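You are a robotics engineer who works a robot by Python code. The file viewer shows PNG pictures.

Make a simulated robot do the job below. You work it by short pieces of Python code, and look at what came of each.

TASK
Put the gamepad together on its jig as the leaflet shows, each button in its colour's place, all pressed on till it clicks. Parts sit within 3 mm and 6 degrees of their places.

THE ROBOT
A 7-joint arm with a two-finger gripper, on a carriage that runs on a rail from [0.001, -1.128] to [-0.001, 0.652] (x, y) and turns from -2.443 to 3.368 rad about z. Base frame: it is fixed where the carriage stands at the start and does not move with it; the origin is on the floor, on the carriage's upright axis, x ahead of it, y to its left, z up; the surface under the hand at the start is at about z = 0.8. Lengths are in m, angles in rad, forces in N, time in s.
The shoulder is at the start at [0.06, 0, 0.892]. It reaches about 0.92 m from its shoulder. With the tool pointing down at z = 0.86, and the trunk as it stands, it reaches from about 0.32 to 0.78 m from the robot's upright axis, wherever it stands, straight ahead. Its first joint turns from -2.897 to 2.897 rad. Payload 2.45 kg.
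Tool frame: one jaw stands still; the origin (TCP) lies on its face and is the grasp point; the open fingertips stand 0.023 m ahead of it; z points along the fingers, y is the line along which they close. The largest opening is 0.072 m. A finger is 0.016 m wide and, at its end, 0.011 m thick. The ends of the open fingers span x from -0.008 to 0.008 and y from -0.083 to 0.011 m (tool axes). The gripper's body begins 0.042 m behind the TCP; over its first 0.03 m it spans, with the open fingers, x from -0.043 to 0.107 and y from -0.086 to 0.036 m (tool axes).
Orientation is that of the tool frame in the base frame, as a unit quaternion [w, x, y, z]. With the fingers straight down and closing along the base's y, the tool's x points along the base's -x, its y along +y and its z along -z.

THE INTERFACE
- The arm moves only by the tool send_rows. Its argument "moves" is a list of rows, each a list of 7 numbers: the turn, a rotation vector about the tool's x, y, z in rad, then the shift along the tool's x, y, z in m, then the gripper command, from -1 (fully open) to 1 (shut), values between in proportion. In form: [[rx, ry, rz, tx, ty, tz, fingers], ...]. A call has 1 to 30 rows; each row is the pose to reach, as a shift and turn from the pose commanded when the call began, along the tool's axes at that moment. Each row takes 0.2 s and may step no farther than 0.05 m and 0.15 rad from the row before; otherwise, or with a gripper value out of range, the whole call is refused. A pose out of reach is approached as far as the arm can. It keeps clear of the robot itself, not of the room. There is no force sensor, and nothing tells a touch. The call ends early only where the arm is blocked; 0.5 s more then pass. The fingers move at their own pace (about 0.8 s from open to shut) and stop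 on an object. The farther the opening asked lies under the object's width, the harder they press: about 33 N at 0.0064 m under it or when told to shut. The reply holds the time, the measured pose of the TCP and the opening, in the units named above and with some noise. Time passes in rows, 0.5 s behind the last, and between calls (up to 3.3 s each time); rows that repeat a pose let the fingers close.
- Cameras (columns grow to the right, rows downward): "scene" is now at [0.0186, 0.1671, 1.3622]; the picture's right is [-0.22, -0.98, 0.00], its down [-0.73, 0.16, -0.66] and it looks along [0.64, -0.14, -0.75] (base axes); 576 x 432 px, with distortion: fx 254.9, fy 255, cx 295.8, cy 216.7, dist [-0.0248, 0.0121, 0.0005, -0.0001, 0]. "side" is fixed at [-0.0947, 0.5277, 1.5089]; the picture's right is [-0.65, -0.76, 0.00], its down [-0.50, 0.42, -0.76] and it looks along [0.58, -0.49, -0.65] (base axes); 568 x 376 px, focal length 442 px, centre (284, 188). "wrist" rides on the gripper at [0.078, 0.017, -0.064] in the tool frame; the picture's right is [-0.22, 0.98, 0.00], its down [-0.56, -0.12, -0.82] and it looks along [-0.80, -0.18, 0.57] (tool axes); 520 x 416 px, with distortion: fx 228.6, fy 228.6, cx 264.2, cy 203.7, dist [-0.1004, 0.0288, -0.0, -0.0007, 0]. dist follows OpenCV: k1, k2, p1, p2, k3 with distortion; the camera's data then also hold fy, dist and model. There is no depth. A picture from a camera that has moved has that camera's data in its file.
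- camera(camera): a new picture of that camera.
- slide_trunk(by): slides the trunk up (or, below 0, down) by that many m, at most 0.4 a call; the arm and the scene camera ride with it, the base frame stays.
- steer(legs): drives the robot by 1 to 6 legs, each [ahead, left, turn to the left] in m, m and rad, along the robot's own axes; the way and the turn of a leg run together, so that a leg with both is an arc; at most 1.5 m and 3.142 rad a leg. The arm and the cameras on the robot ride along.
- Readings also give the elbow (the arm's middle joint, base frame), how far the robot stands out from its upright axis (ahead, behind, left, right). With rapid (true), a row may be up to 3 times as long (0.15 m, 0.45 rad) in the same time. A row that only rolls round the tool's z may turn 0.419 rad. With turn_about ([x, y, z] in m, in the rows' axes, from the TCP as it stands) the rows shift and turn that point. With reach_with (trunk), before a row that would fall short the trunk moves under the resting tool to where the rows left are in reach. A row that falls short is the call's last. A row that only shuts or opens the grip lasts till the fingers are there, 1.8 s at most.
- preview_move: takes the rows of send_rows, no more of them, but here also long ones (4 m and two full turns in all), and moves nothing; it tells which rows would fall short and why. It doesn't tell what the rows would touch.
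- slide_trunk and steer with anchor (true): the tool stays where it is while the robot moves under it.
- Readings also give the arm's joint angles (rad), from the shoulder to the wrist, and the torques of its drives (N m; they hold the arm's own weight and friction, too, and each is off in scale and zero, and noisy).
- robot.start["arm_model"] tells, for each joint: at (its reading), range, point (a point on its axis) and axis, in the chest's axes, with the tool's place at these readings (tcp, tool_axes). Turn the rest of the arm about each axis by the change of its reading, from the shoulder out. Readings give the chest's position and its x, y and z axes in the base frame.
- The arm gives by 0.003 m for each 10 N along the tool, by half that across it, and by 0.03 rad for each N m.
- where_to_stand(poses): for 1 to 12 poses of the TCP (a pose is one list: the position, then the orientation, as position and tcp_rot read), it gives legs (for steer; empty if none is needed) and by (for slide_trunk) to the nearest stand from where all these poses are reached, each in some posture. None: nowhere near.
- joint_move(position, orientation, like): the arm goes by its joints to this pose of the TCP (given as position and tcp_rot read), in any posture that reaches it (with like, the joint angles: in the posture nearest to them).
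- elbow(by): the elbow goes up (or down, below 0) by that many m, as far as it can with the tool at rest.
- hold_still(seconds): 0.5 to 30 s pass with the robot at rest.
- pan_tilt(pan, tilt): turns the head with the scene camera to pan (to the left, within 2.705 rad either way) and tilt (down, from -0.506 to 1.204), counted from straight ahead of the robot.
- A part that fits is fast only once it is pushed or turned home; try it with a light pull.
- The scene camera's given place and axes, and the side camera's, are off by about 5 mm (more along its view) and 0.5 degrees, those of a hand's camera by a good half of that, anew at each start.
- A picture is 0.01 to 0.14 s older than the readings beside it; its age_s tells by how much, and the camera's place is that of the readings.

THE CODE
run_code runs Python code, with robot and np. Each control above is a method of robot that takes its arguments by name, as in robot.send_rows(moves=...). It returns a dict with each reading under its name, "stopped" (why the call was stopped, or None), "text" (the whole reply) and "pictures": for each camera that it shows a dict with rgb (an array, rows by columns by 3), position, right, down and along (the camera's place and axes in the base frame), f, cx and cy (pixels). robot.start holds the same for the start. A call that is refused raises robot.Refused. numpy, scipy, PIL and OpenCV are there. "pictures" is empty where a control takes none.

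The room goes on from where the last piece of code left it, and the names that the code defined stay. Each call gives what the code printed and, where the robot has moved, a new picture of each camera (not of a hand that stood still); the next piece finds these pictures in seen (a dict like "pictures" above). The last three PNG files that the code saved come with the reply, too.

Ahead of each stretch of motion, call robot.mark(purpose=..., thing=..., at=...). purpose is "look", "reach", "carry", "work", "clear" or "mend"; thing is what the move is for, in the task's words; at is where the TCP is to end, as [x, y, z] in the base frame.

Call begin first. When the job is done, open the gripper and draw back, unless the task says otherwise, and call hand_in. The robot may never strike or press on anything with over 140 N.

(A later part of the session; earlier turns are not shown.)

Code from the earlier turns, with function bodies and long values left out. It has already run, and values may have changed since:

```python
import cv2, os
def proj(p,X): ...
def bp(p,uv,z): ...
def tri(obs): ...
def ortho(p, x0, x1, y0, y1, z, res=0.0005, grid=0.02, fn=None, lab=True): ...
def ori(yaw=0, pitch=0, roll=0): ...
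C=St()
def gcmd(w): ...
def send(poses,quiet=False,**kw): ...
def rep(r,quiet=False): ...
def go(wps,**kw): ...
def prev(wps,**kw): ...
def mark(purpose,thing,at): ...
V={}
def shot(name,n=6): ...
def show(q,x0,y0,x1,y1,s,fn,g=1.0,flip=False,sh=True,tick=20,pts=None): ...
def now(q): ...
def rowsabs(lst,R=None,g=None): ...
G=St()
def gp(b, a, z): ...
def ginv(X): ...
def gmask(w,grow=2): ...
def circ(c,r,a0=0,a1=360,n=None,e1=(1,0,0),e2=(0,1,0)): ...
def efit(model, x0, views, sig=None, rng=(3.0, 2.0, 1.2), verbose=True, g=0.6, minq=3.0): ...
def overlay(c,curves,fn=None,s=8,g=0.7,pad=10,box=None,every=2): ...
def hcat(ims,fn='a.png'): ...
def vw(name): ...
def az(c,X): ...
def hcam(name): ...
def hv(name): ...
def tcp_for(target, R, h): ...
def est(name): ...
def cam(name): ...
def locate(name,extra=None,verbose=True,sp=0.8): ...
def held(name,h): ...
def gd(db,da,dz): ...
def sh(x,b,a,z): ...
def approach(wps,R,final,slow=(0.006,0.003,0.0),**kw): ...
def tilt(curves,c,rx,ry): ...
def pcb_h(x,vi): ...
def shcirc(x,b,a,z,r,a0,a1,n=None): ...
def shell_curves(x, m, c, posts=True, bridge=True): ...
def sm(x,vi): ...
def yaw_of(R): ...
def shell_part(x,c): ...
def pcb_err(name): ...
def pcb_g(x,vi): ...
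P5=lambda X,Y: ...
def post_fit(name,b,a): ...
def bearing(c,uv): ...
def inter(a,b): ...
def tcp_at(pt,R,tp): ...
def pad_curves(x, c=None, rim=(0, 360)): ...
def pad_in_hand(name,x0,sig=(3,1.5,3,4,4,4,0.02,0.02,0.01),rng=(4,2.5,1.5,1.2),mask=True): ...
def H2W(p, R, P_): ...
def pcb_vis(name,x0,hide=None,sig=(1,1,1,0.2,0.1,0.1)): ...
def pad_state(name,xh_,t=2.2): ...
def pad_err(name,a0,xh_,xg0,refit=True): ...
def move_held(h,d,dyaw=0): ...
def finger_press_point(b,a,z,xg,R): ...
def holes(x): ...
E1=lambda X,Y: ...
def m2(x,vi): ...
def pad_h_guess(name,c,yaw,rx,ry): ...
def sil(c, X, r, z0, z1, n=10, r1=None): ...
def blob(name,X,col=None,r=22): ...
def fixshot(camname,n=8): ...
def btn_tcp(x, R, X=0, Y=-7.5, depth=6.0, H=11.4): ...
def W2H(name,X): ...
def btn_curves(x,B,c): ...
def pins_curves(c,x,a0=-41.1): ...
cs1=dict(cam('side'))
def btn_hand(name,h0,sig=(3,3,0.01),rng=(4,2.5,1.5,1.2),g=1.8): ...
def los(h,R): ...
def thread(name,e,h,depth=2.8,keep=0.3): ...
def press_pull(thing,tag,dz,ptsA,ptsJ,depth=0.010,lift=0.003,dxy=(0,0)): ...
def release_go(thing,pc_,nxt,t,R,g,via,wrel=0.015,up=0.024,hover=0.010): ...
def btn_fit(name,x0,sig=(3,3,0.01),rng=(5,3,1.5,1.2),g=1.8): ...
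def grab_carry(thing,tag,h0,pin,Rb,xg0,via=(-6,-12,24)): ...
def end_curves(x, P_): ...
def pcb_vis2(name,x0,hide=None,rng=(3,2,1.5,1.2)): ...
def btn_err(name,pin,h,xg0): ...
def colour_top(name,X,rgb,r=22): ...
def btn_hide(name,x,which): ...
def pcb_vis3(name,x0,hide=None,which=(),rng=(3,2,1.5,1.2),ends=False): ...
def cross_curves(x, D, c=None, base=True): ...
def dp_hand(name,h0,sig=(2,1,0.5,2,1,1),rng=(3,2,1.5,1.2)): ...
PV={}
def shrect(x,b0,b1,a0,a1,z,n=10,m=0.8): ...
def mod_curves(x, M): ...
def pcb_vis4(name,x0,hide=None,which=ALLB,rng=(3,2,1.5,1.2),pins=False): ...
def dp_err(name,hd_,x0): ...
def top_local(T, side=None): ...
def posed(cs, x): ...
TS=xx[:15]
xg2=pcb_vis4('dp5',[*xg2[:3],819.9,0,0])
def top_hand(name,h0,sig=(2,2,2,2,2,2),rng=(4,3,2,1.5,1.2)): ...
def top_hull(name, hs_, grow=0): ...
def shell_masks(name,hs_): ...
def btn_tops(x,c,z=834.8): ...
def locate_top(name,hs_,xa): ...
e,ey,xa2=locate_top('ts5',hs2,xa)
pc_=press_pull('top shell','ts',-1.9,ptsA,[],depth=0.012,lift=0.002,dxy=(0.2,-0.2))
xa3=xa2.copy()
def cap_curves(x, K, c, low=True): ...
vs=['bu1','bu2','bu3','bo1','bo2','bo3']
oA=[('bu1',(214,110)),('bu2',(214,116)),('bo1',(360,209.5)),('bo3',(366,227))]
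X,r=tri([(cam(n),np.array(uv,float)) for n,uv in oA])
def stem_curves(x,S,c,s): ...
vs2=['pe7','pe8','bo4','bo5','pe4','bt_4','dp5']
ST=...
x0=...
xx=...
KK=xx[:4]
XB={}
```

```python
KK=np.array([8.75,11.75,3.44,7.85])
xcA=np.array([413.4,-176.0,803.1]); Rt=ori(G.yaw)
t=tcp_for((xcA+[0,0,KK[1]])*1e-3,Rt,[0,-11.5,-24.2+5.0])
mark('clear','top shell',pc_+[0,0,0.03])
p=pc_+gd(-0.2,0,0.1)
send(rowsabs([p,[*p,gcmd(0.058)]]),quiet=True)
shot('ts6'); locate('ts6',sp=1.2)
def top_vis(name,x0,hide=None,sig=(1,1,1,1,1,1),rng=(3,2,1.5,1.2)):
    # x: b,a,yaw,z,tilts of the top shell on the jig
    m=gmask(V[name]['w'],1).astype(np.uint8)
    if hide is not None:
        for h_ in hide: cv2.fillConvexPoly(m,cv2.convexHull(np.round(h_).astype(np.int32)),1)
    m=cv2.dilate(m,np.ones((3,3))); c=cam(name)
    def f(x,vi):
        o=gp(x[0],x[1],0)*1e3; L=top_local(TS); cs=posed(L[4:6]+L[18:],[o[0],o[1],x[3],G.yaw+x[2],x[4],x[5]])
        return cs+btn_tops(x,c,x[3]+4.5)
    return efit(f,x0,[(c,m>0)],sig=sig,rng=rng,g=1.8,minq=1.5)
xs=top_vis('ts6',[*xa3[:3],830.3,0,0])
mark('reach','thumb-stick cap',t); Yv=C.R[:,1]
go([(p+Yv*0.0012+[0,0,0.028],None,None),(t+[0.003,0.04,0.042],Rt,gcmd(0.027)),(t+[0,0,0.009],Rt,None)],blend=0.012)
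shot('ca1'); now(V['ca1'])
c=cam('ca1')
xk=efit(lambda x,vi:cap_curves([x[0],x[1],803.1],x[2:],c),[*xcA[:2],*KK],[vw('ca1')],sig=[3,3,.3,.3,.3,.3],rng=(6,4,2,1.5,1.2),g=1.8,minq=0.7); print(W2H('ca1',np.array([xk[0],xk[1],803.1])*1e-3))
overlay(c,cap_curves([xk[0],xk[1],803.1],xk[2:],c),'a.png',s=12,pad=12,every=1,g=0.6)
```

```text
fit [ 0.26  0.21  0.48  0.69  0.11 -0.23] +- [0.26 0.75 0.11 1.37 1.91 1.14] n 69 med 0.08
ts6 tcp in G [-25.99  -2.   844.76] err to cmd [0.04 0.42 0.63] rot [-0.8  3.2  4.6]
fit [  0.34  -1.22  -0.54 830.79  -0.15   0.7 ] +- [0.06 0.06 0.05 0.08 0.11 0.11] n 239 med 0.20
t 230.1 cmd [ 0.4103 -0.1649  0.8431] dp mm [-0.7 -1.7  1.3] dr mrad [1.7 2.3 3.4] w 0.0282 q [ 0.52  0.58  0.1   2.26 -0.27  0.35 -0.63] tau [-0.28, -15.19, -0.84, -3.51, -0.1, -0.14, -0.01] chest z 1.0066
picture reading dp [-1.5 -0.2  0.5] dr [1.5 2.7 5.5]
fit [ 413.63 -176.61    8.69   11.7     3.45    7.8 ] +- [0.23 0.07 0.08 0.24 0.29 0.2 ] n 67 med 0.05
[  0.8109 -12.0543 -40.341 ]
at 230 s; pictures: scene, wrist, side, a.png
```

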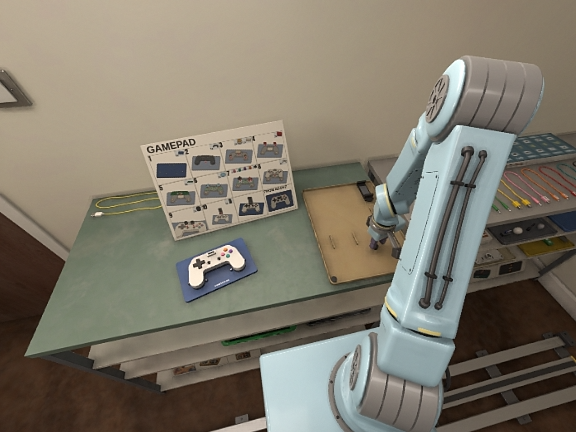

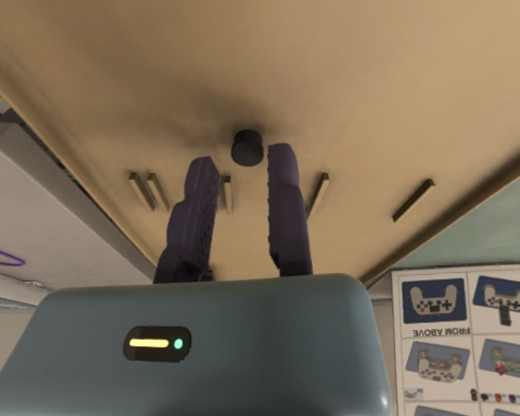

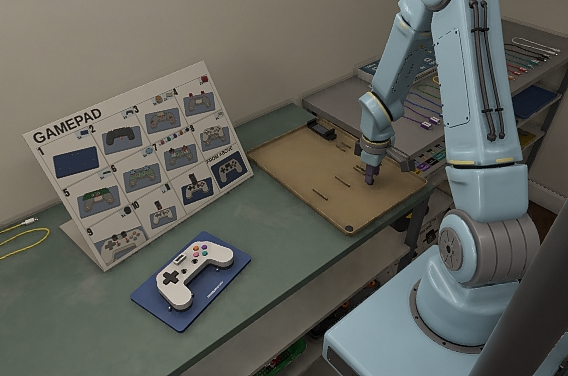

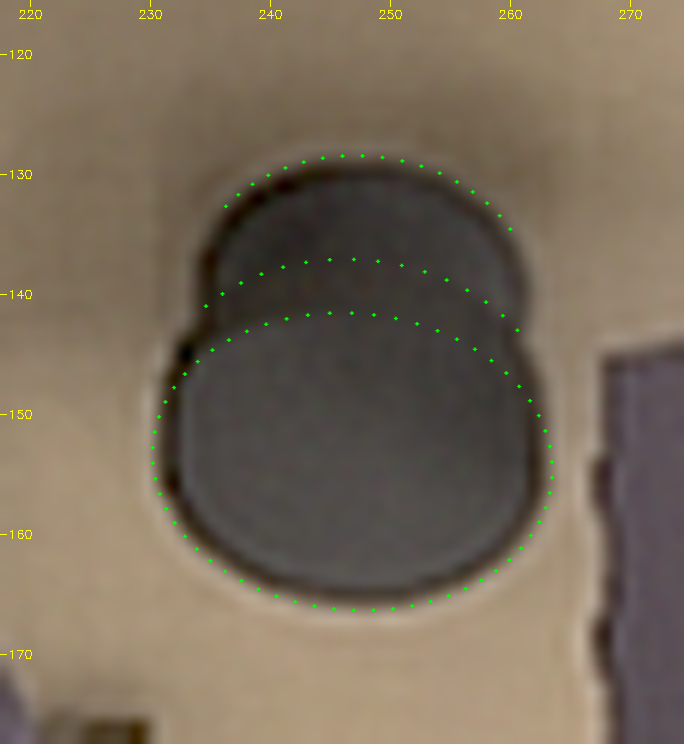

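```python
t=tcp_for(np.array([xk[0],xk[1],803.1+KK[1]])*1e-3,Rt,[0,-9.8,-24.2+5.2])
send(rowsabs([t+[0,0,0.004],t+[0,0,0.001],t,[*t,gcmd(0.020)],[*t,gcmd(0.009)],[*t,gcmd(0.009)]]))
shot('ca2'); now(V['ca2'])
hz=W2H('ca2',np.array([xk[0],xk[1],803.1])*1e-3); print(hz)
def cap_hand(name,h0,sig=(2,1,0.01,0.01,0.01),rng=(3,2,1.5,1.2)):
    c=hcam(name); return efit(lambda x,vi:tilt(cap_curves(x[:3],KK,c),x[:3],x[3],x[4]),[*h0[:3],0,0],[hv(name)],sig=sig,rng=rng,g=1.8,minq=0.5)
hk=cap_hand('ca2',[hz[0],-8.3,hz[2]]); hkt=cap_hand('ca2',hk,sig=(2,1,2,3,3),rng=(1.5,1.2))
overlay(hcam('ca2'),cap_curves(hk,KK,hcam('ca2')),'a.png',s=12,pad=12,every=1,g=0.6)
```

```text
t 231.9 cmd [ 0.411  -0.1672  0.8339] dp mm [ 0.9  0.3 -0.3] dr mrad [1.7 2.3 3.4] w 0.0165 q [ 0.52  0.61  0.09  2.25 -0.27  0.33 -0.62] tau [0.74, -15.01, -0.53, -3.41, -0.01, -0.04, -0.08] chest z 1.0066
picture reading dp [ 1.   0.9 -1.4] dr [1.  4.3 5.1]
[ -0.5635 -10.0749 -30.2055]
fit [ -0.67  -8.07 -30.21   0.     0.  ] +- [0.12 0.23 0.01 0.01 0.01] n 52 med 0.20
fit [  0.04  -8.23 -30.94   0.16   0.07] +- [0.62 0.31 0.58 2.23 1.61] n 52 med 0.05
at 232 s; pictures: scene, wrist, side, a.png
```

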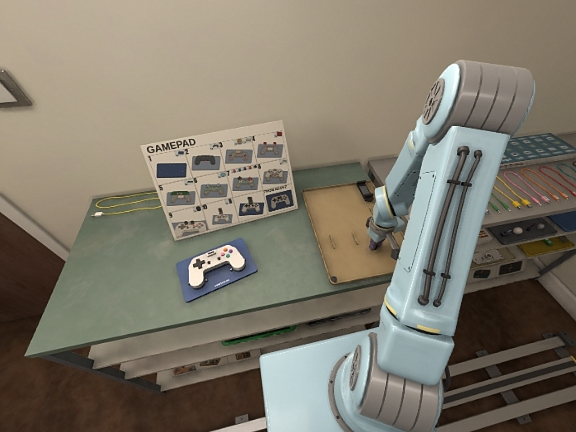

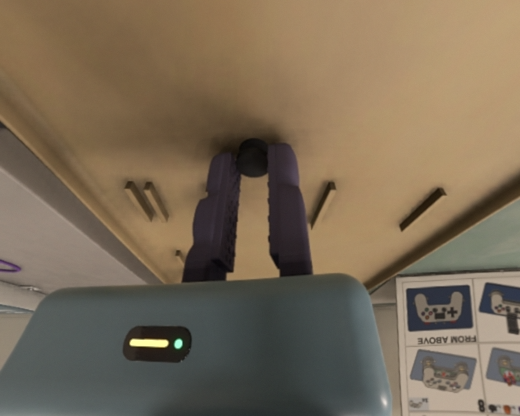

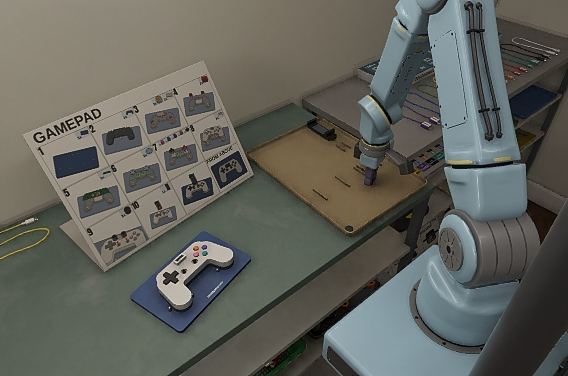

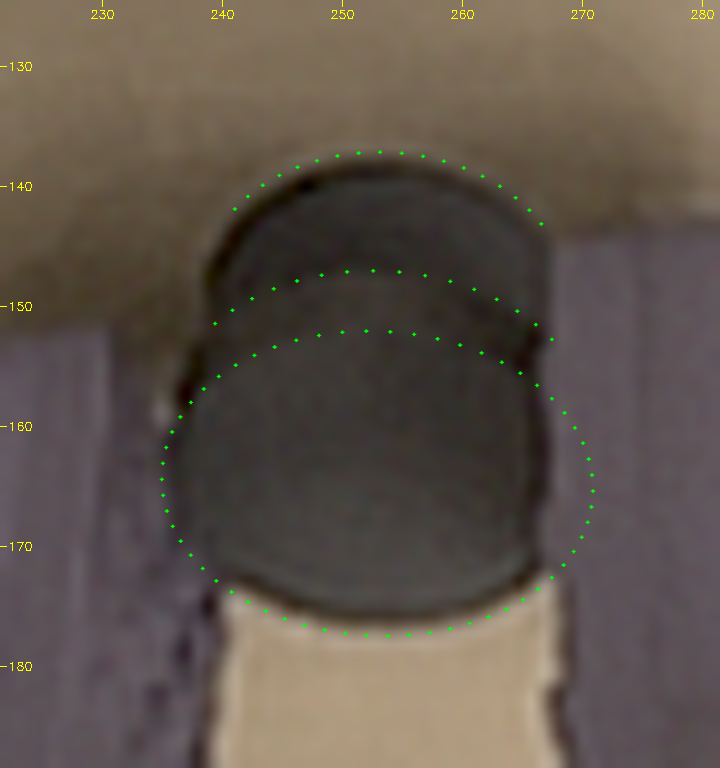

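```python
hk=(hk[:3]+hkt[:3])/2; STEM={'L':(-10.27,15.03),'R':(-10.27,-15.03)}; ZS=835.7
Rb=ori(G.yaw+xs[2]); xs=np.array([0.2,-1.0,-0.55,830.3,0,0])
tgt=tcp_for(sh(xs,*STEM['L'],ZS),Rb,hk)-los(hk,Rb)*0.0035-gd(0.3,0.4,0.2)
mark('carry','thumb-stick cap',tcp_for(sh(xs,*STEM['L'],831),Rb,hk))
send(approach([(C.p+[0.002,0.004,0.045],None,None),(tgt+gd(-4,-10,20),Rb,None)],Rb,tgt,slow=(0.004,0.0)))
shot('ca3')
def cap_err(name,side,hk,x0,other=()):
    locate(name,sp=1.2,verbose=False); hc=hcam(name); c=cam(name)
    hide=[proj(hc,np.vstack(cap_curves(hk,KK,hc)+[circ(hk*1e-3,0.008)]))]
    for s_ in('L','R'):
        X=sh(x0,*STEM[s_],830.5)
        hide.append(proj(c,np.vstack([circ(X,0.008),circ(X+[0,0,0.012],0.009)]) if s_ in other else np.vstack([circ(X,0.002),circ(X+[0,0,0.005],0.002)])))
    x=top_vis(name,[*x0[:3],830.3,0,0],hide,sig=(1,1,1,0.15,0.1,0.1))
    e=ginv(held(name,hk))-ginv(sh(x,*STEM[side],ZS+x[3]-830.3)); lg=ginv(gp(0,0,0)+los(hk,C.R)*1e-3)
    print('cap - stem tip',np.round(e,2),'at the tip height',np.round(e+lg*e[2],2),'cmd err',np.round(ginv(est(name)[0])-ginv(C.p),2)); return e,x
e,xs2=cap_err('ca3','L',hk,xs)
h2=cap_hand('ca3',hk,rng=(2,1.5,1.2))
c=cam('ca3'); o=gp(xs2[0],xs2[1],0)*1e3
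overlay(c,posed(top_local(TS),[o[0],o[1],xs2[3],G.yaw+xs2[2]])+stem_curves(xs2,ST,c,1)[:3]+stem_curves(xs2,ST,c,-1)[:3],'a.png',s=7,box=(130,105,330,215),every=1,g=0.7)
```

```text
t 235.5 cmd [0.4457 0.3341 0.8696] dp mm [ 0.8  0.4 -1.3] dr mrad [-0.5  4.   6.8] w 0.0165 q [-0.68  0.7   0.04  1.82 -0.23  0.73  0.3 ] tau [0.04, -18.37, -1.26, -5.61, -0.04, -0.05, -0.02] chest z 1.0066
fit [ -0.1   -1.54  -0.36 830.25  -0.03   0.05] +- [0.05 0.06 0.05 0.07 0.08 0.09] n 207 med 0.27
cap - stem tip [-2.86  2.48  1.88] at the tip height [-1.27  1.99  0.  ] cmd err [ 0.1   1.4  -1.47]
fit [ -0.27  -8.27 -30.57   0.    -0.  ] +- [0.13 0.16 0.01 0.01 0.01] n 36 med 0.11
at 236 s; pictures: scene, wrist, side, a.png
```

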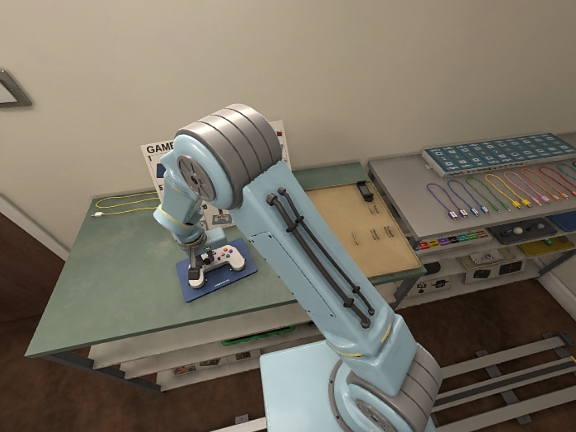

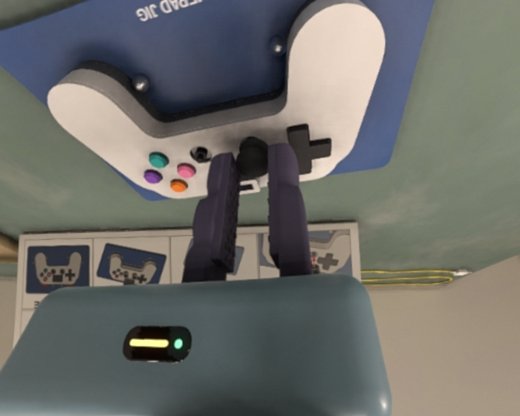

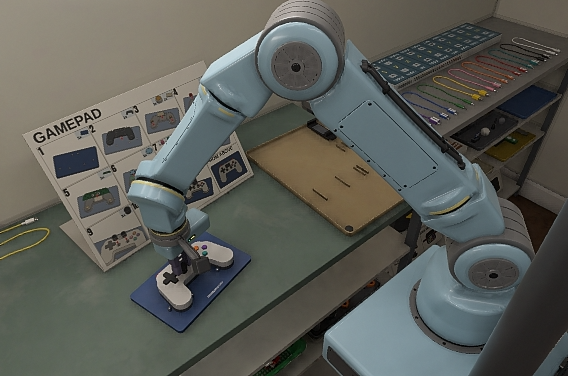

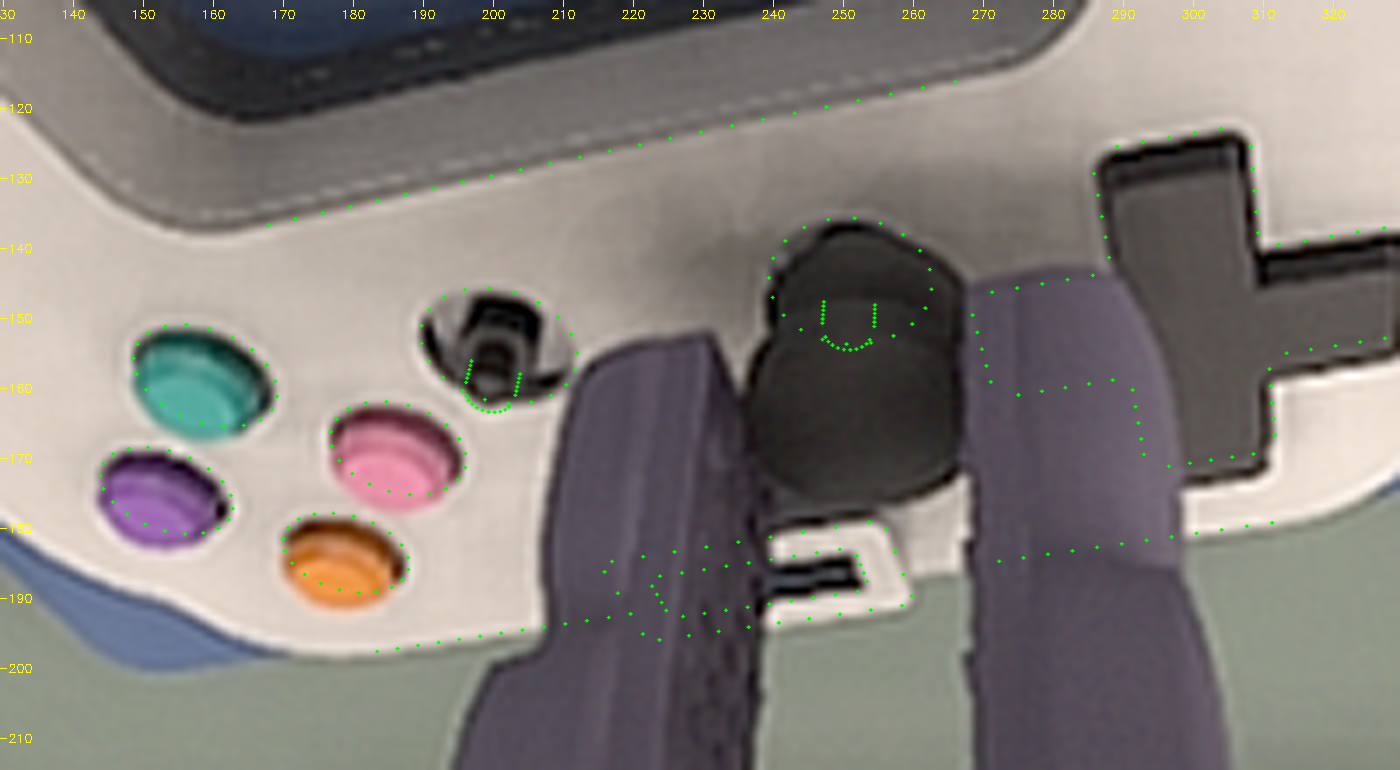

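```python
lg=ginv(gp(0,0,0)+los(hk,C.R)*1e-3); ce=ginv(est('ca3')[0])-ginv(C.p); ep=e-(ce-np.array([0.35,0.6,0.0]))*0.6
send(rowsabs([C.p+gd(*(-1.5*lg-ep))]))
shot('ca4'); e,xs2=cap_err('ca4','L',hk,xs2)
```

```text
t 236.0 cmd [0.4476 0.3329 0.8683] dp mm [ 0.5  0.3 -2.3] dr mrad [-2.2  1.7  6.8] w 0.0165 q [-0.68  0.71  0.04  1.81 -0.23  0.73  0.3 ] tau [0.78, -17.96, -0.56, -6.36, -0.05, -0.02, -0.07] chest z 1.0066
fit [  0.07  -1.73  -0.43 830.11  -0.05   0.02] +- [0.08 0.09 0.06 0.1  0.08 0.09] n 203 med 0.22
cap - stem tip [-1.66  0.73  0.87] at the tip height [-0.91  0.51  0.  ] cmd err [ 0.06  1.09 -1.36]
at 236 s; pictures: scene, wrist, side
```

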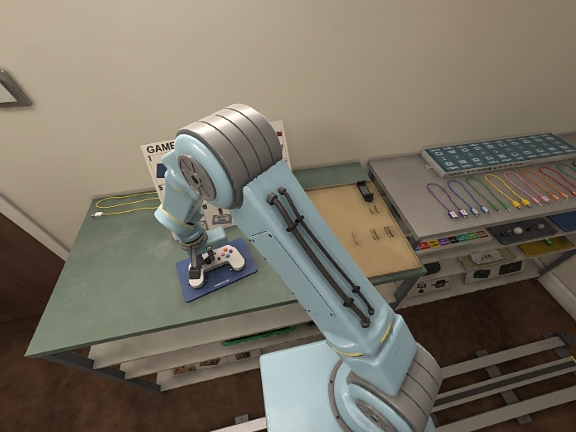

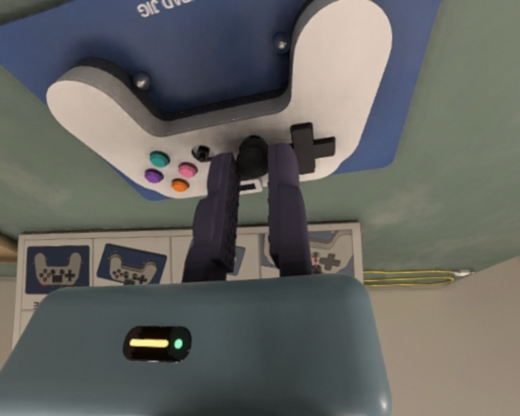

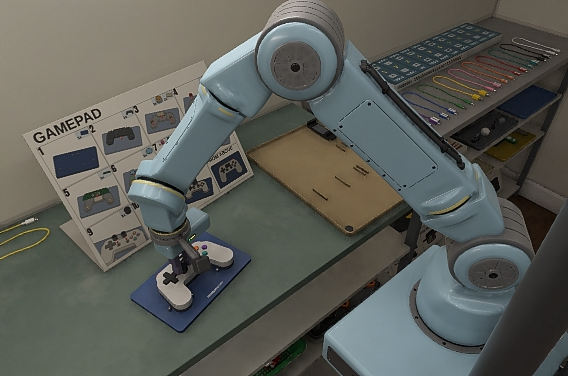

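```python
ce=ginv(est('ca4')[0])-ginv(C.p); ep=e-(ce-np.array([0.35,0.6,0.0]))*0.2; p0=C.p.copy()
W=[-0.8*lg,0.3*lg,np.array([0.15*lg[0],0.15*lg[1],-1.4]),np.array([0,0,-3.0])]
send(rowsabs([p0+gd(*(w-ep)) for w in W]))
shot('ca5'); e,xs2=cap_err('ca5','L',hk,xs2); h2=cap_hand('ca5',hk,rng=(2,1.5,1.2))
hcat([show(V[k],195,115,315,205,5,None,0.6) for k in('ca4','ca5')],'a.png')
```

```text
t 237.1 cmd [0.4493 0.3327 0.8642] dp mm [0.  1.3 0.7] dr mrad [-0.5  4.   6.8] w 0.0165 q [-0.68  0.71  0.04  1.81 -0.23  0.72  0.3 ] tau [0.84, -18.24, -1.24, -6.13, -0.07, -0.14, -0.04] chest z 1.0066
fit [  0.07  -1.76  -0.44 830.15  -0.05   0.03] +- [0.08 0.09 0.06 0.09 0.08 0.09] n 199 med 0.22
cap - stem tip [-0.55  0.22 -2.13] at the tip height [-2.36  0.78  0.  ] cmd err [-0.41  1.19 -0.18]
fit [ -0.66  -7.82 -30.57  -0.    -0.  ] +- [0.13 0.24 0.01 0.01 0.01] n 48 med 0.35
at 237 s; pictures: scene, wrist, side, a.png
```

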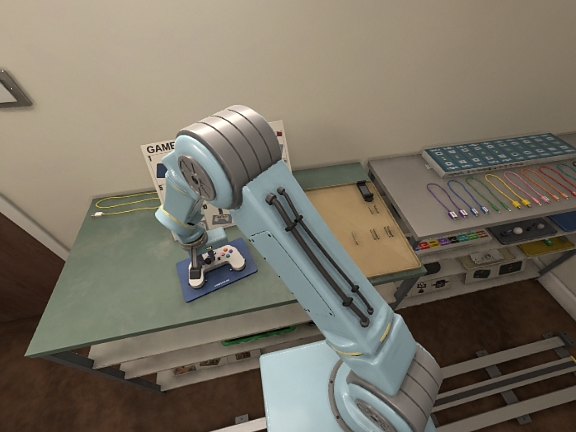

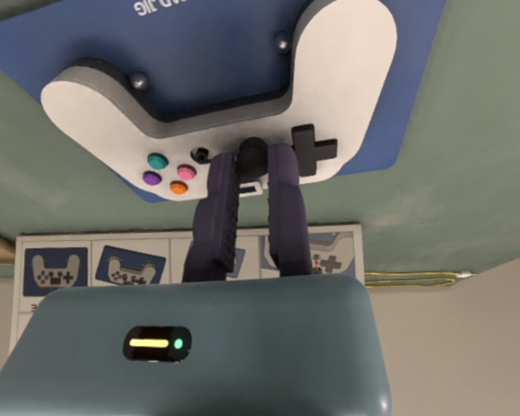

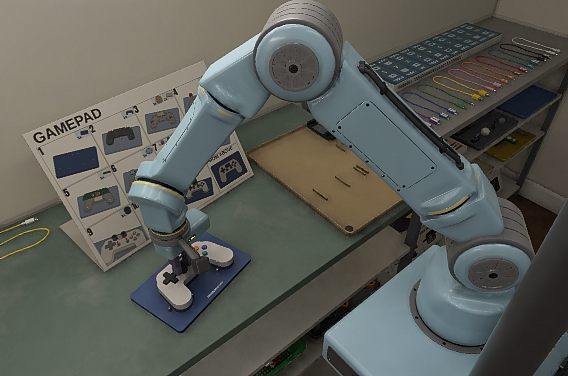

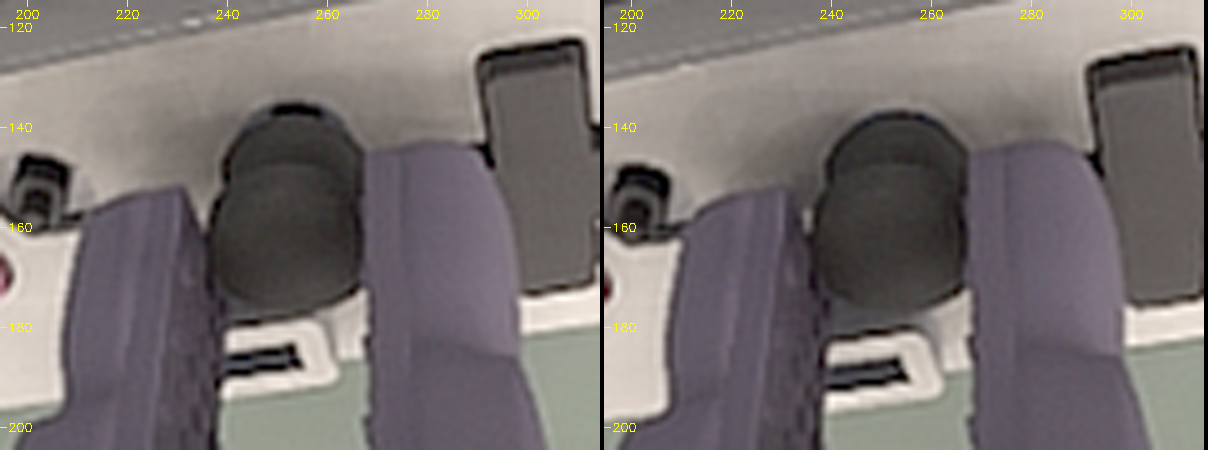

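```python
ptsA=[sh(xs2,-17.5,36.5,834),sh(xs2,-17.5,46,834),sh(xs2,-1.24,57.5,834),sh(xs2,-10.3,-15,833),sh(xs2,20,12.5,838.3),sh(xs2,-26,31,830)]
pc_=press_pull('thumb-stick cap','ca',-2.7,ptsA,[],depth=0.010,lift=0.002,dxy=(0.4,-0.1))
h2=cap_hand('caP',hk,sig=(0.01,1,3,0.01,0.01),rng=(4,3,2,1.5,1.2)); print(ginv(held('caP',h2[:3])))
hcat([show(V[k],195,115,335,205,5,None,0.6) for k in('caP','caL')],'a.png')
```

```text
t 238.1 cmd [0.4497 0.3327 0.8515] dp mm [0.  1.8 7.5] dr mrad [-2.2  1.7  6.8] w 0.0165 q [-0.68  0.73  0.04  1.81 -0.23  0.71  0.3 ] tau [2.54, -11.62, -3.06, -3.3, -0.26, -0.59, -0.12] chest z 1.0074
fit [-0.42  0.52  0.5   0.91 -0.74 -0.81] +- [0.16 0.23 0.13 1.5  1.63 1.39] n 57 med 0.09
caP tcp in G [ -9.6   21.96 859.64] err to cmd [-0.22  1.53  8.17] rot [-1.8  1.6  4.2]
t 238.9 cmd [0.4497 0.3327 0.8635] dp mm [ 0.6 -0.  -0.8] dr mrad [3.4 4.5 2.8] w 0.0165 q [-0.67  0.72  0.04  1.81 -0.23  0.72  0.29] tau [2.07, -19.01, -1.51, -6.46, -0.19, 0.09, -0.2] chest z 1.0055
fit [-0.09 -0.16 -0.15  0.4  -0.18 -0.64] +- [0.16 0.24 0.13 1.54 1.63 1.38] n 51 med 0.09
caL tcp in G [ -9.41  20.86 863.08] err to cmd [-0.03  0.43 -0.39] rot [3.1 3.5 2.6]
hand rose [ 0.48 -1.    3.44]
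part point [293. 138.] moved [0.37 0.97] if left behind [ 1.31 -5.39]
part point [313. 134.] moved [0.5  1.24] if left behind [ 0.95 -5.47]
part point [337. 156.] moved [0.14 1.35] if left behind [ 0.54 -5.42]
part point [199. 164.] moved [-0.13 -1.06] if left behind [ 2.5 -4.7]
part point [261. 198.] moved [-0.32 -0.36] if left behind [ 1.6  -4.82]
part point [278. 119.] moved [1.71 0.35] if left behind [ 1.55 -5.14]
fit [ -0.32  -8.43 -28.43   0.     0.  ] +- [0.01 0.16 0.1  0.01 0.01] n 52 med 0.08
[-10.0205  13.492  831.2223]
at 239 s; pictures: scene, wrist, side, a.png
```

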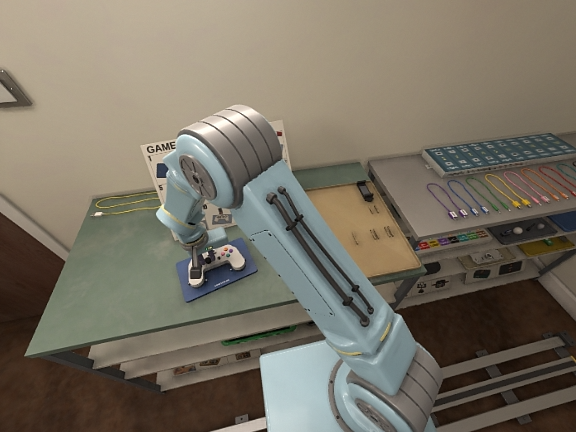

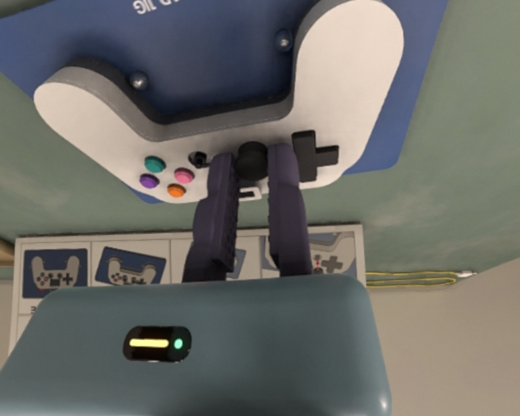

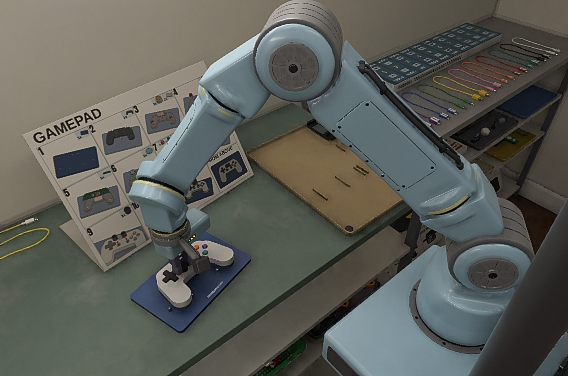

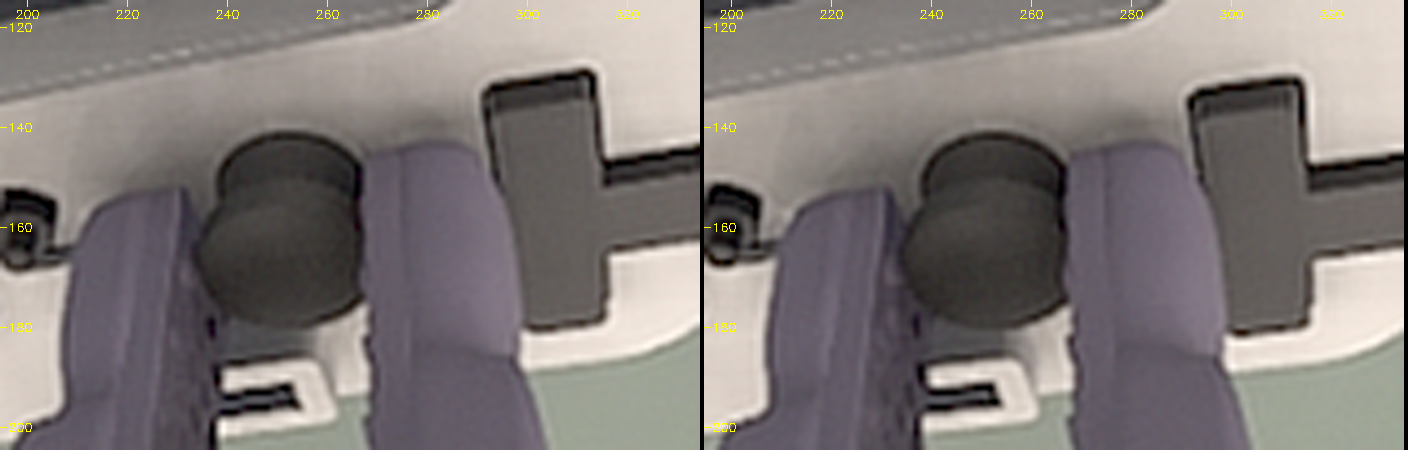

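```python
L=[]
for n in V:
    if 'cp' not in V[n]: continue
    c=cam(n); X=np.array([0.66,-0.238,0.81]); d=X-c['position']
    if (d@c['along'])/np.linalg.norm(d)<0.5: continue
    uv=proj(c,X)
    if 0<uv[0]<520 and 0<uv[1]<416: L.append((round(float(np.linalg.norm(d)),3),n,uv.round().astype(int).tolist()))
print(sorted(L)[:20])
hcat([show(V['bt1'],0,0,520,416,1.6,None,0.6,flip=True),show(V['trayA'],0,0,520,416,1.6,None,0.6,flip=True)],'a.png')
hcat([show(V['pe1'],0,170,110,260,7,None,0.55,flip=True),show(V['bt_1'],235,205,290,285,7,None,0.55,flip=True)],'b.png')
hcat([show(V['bt_4'],0,185,150,305,5,None,0.7,flip=True),show(V['ca1'],390,270,520,400,5,None,0.7,flip=True)],'c.png')
```

```text
[(0.236, 'bt_2', [267, 262]), (0.236, 'bt_3', [267, 262]), (0.241, 'bt_1', [267, 253]), (0.278, 'pe2', [10, 220]), (0.278, 'pe3', [9, 210]), (0.285, 'pe1', [15, 207]), (0.344, 'ca2', [205, 288]), (0.349, 'ca1', [205, 281]), (0.402, 'bo2', [283, 298]), (0.403, 'bo3', [283, 299]), (0.404, 'bo1', [281, 291]), (0.409, 'tB2', [215, 299]), (0.413, 'tB1', [215, 290]), (0.556, 'start', [245, 175]), (0.627, 'pe6', [89, 297]), (0.628, 'pe4', [90, 295]), (0.629, 'pe5', [90, 296])]
at 239 s; pictures: a.png, b.png, c.png
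```

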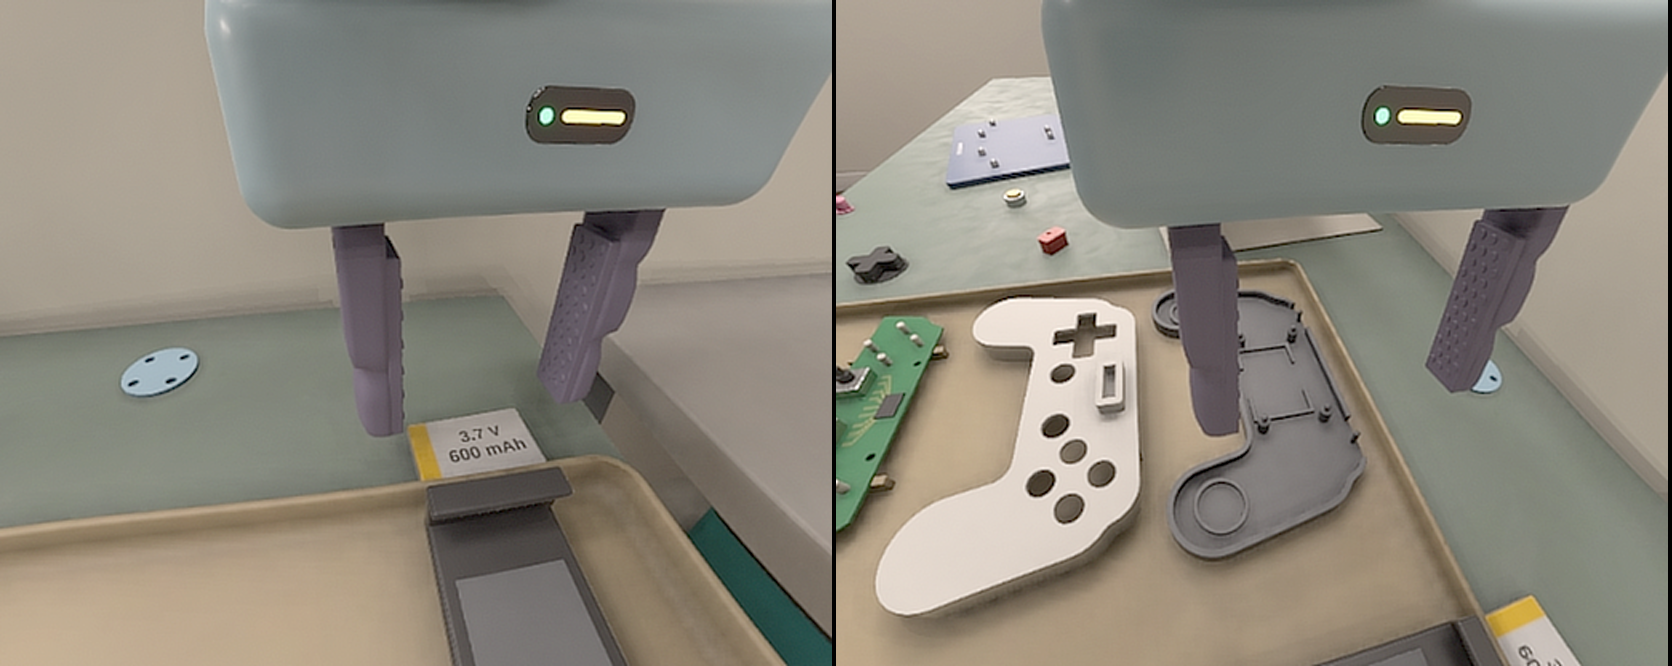

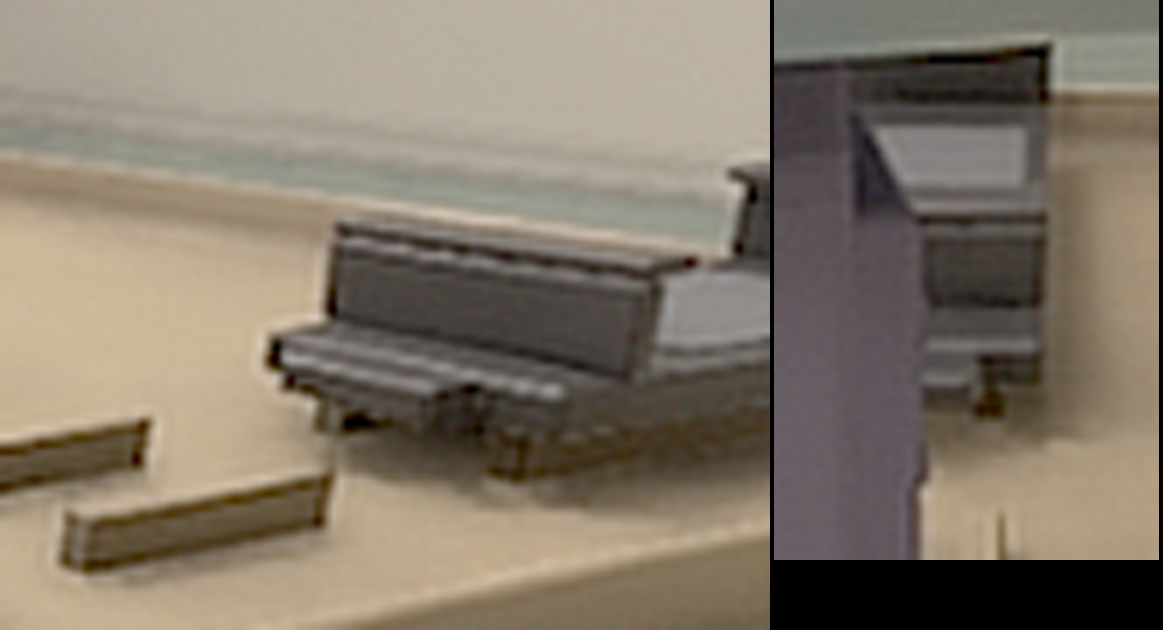

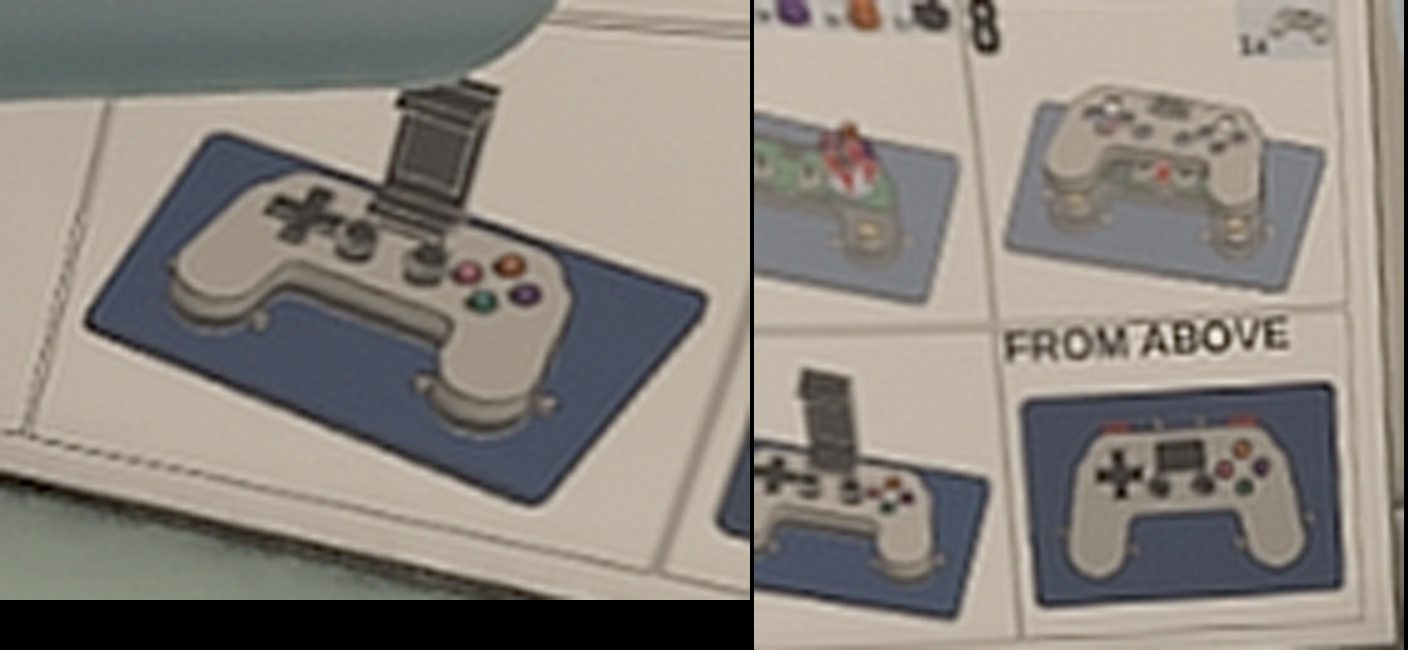

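```python
AM=robot.start['arm_model']; print(AM)
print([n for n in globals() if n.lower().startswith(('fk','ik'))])
print(C.last['text'])
```

```text
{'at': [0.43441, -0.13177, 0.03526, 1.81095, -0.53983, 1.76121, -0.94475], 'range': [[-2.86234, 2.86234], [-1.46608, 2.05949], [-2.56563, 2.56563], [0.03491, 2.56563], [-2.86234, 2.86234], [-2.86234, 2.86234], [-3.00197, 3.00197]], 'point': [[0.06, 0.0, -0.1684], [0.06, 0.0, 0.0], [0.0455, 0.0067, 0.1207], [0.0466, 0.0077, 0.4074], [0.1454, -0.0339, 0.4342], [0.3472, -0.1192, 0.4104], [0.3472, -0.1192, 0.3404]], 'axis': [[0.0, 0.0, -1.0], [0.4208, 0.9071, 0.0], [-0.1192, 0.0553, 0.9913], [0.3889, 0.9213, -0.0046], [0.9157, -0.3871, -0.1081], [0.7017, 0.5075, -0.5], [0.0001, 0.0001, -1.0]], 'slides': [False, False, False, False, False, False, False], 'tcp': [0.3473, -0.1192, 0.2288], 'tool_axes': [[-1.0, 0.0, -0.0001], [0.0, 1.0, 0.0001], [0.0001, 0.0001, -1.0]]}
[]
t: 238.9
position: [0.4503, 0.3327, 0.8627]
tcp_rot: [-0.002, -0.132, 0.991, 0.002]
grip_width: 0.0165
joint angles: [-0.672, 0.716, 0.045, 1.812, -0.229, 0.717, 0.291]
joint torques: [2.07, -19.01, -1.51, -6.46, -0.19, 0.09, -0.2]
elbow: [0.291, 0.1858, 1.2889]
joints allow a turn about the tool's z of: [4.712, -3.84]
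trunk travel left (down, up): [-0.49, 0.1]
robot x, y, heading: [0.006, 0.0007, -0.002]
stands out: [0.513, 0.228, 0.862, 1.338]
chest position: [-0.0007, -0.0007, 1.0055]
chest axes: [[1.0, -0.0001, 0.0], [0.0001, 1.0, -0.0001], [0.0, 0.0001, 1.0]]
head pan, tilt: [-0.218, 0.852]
at 239 s; pictures: none, as the robot has not moved
```

```python
p=np.array([*(pc_+gd(0,0.7,0))[:2],0.8601])
mark('clear','thumb-stick cap',p+[0,0,0.03])
send(rowsabs([p+[0,0,0.001],p,[*p,gcmd(0.023)]]))
shot('ca6'); locate('ca6',sp=1.2)
c=cam('ca6'); X=sh(xs2,*STEM['L'],830.5)
xs=top_vis('ca6',[0,-0.8,-0.4,830.3,0,0],[proj(c,np.vstack([circ(X,0.008),circ(X+[0,0,0.012],0.009)]))])
xcB=np.array([332.8,-13.3,803.1]); Rt=ori(90)
t=np.array([xcB[0]+5.5,xcB[1]-2.0,803.1+KK[1]+24.2])*1e-3; hov=t+[0,0,0.017]
mark('reach','thumb-stick cap',t); Yv=C.R[:,1]
wps=[(p+Yv*0.0012+[0,0,0.022],None,None),(hov+[0,0,0.115],Rt,gcmd(0.027))]
r=prev(wps,blend=0.012)
```

```text
t 239.8 cmd [0.4495 0.3334 0.8601] dp mm [0.5 0.7 0.1] dr mrad [-0.3  2.   4.8] w 0.0234 q [-0.68  0.72  0.04  1.81 -0.23  0.71  0.3 ] tau [1.23, -18.74, -2.26, -6.2, -0.2, 0.13, -0.04] chest z 1.0057
fit [-0.58  0.52  0.1   0.61 -0.54 -0.55] +- [0.15 0.23 0.13 1.49 1.62 1.38] n 59 med 0.09
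ca6 tcp in G [ -9.51  22.22 859.98] err to cmd [-0.12  1.09 -0.12] rot [0.3 2.5 4.2]
fit [ -0.05  -1.75  -0.52 830.25   0.15   0.48] +- [0.06 0.08 0.06 0.09 0.16 0.23] n 201 med 0.31
12 every row is in reach
at 240 s; pictures: scene, wrist, side
```

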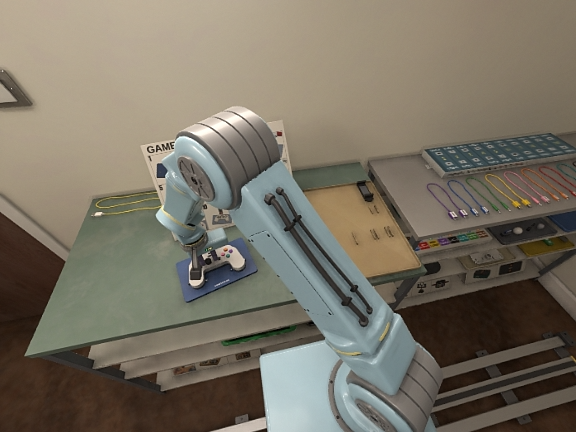

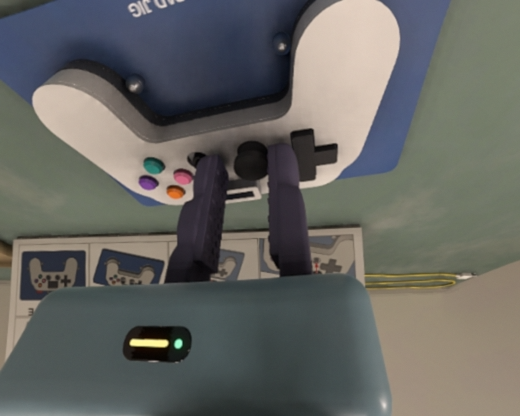

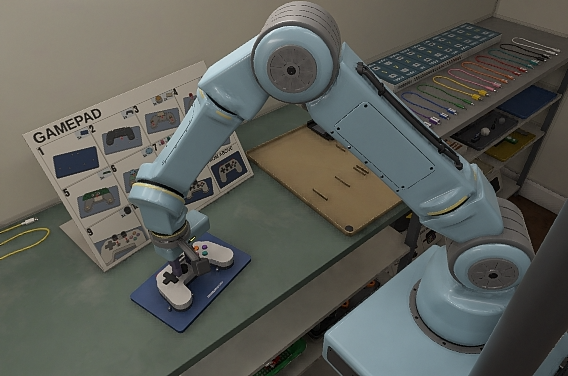

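```python
go(wps,blend=0.012)
r=robot.slide_trunk(by=-0.115); C.p=C.p+[0,0,-0.115]; C.last=r; rep(r); print(r['stopped'])
shot('cb1'); now(V['cb1'])
c=cam('cb1')
xk=efit(lambda x,vi:cap_curves([x[0],x[1],803.1],KK,c),xcB[:2],[vw('cb1')],sig=[3,3],rng=(6,4,2,1.5,1.2),g=1.8,minq=0.7); print(W2H('cb1',np.array([xk[0],xk[1],803.1])*1e-3))
overlay(c,cap_curves([xk[0],xk[1],803.1],KK,c),'a.png',s=9,pad=30,every=1,g=0.6)
```

```text
t 242.6 cmd [ 0.3383 -0.0153  0.9711] dp mm [ 2.1 -1.1  0.7] dr mrad [0.  0.  2.8] w 0.0264 q [ 0.4   0.1   0.36  2.49 -0.22  0.65 -1.73] tau [-0.04, -7.46, -0.98, -6.25, -0.07, -0.05, -0.04] chest z 1.0057
t 244.5 cmd [ 0.3383 -0.0153  0.8561] dp mm [ 1.8 -1.1  1. ] dr mrad [0. 0. 0.] w 0.0264 q [ 0.4   0.1   0.36  2.49 -0.23  0.64 -1.72] tau [-0.19, -7.19, -1.09, -5.38, -0.07, -0.16, -0.03] chest z 0.8955
None
picture reading dp [ 0.4 -1.1  0.8] dr [ 2.6 -2.3 -1.6]
fit [332.73 -14.51] +- [0.12 0.1 ] n 62 med 0.11
[  1.2957   6.086  -53.4302]
at 245 s; pictures: scene, wrist, side, a.png
```

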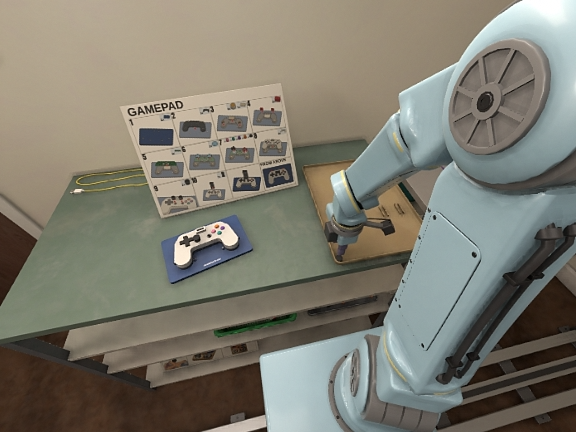

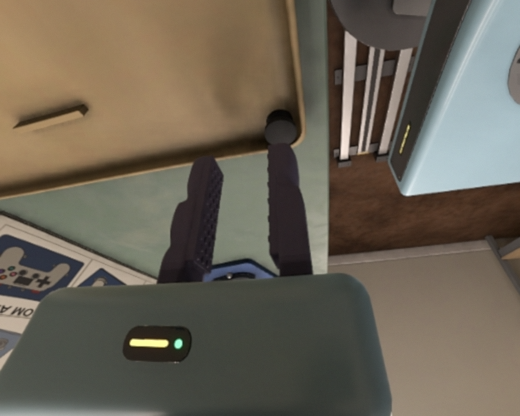

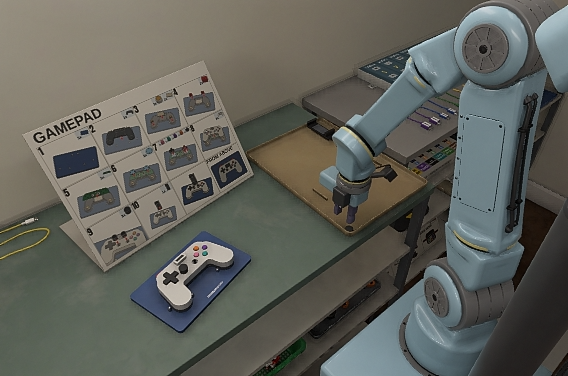

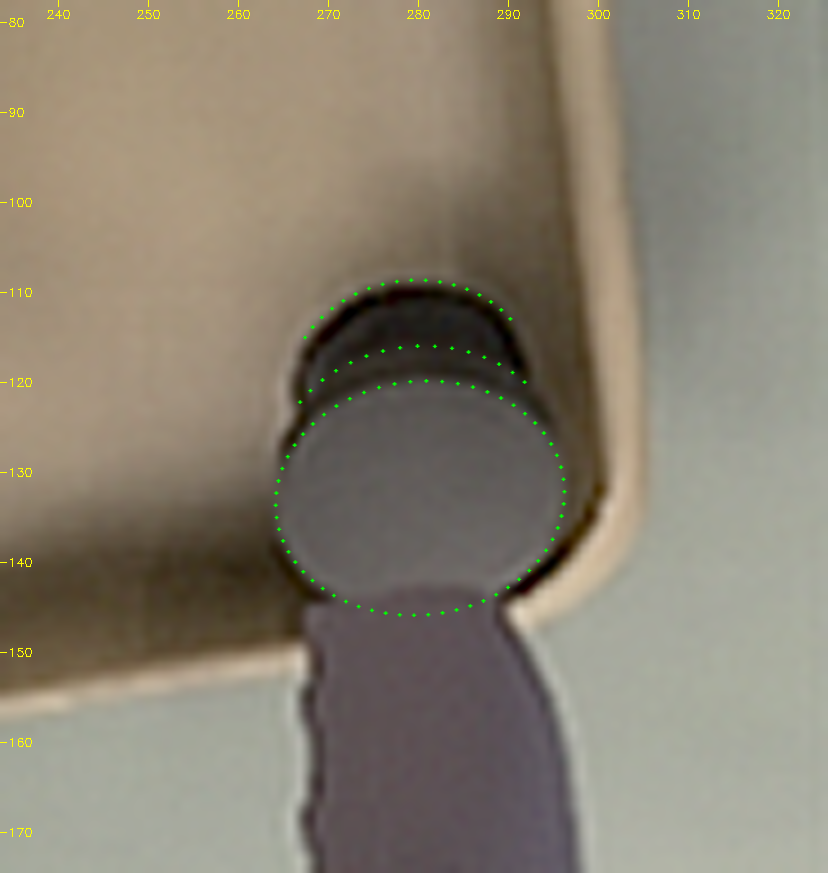

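```python
c=cam('cb1'); print('rim inner',bp(c,np.array([[299.5,120],[296,85],[255,151],[240,153]]),0.8145)*1e3)
t=np.array([xk[0]+5.3,xk[1]-2.0,803.1+KK[1]+24.2])*1e-3
d=np.array([0.016,-0.005,0]); dz=np.array([0,0,0.0022])
mark('work','thumb-stick cap',t+d)
send(rowsabs([t+[0,0,0.007],t+[0,0,0.002],t-dz,t-dz+d*0.2,t-dz+d*0.5,t-dz+d*0.8,t-dz+d]))
shot('cb2'); now(V['cb2'])
c=cam('cb2')
show(V['cb2'],220,90,350,200,7,'a.png',0.6)
```

```text
rim inner [[321.4767 -20.684  814.5   ]
 [321.0769 -39.8376 814.5   ]
 [349.386   -4.9203 814.5   ]
 [358.5163  -5.3886 814.5   ]]
t 246.2 cmd [ 0.354  -0.0215  0.8369] dp mm [-0.9  0.   2.7] dr mrad [ 2.8 -0.  -2.8] w 0.0264 q [ 0.39  0.18  0.34  2.47 -0.27  0.58 -1.66] tau [0.69, -6.13, -1.06, -4.94, -0.13, -0.6, -0.1] chest z 0.8956
picture reading dp [0.5 1.5 2.1] dr [ 1.8  1.7 -3. ]
at 246 s; pictures: scene, wrist, side, a.png
```

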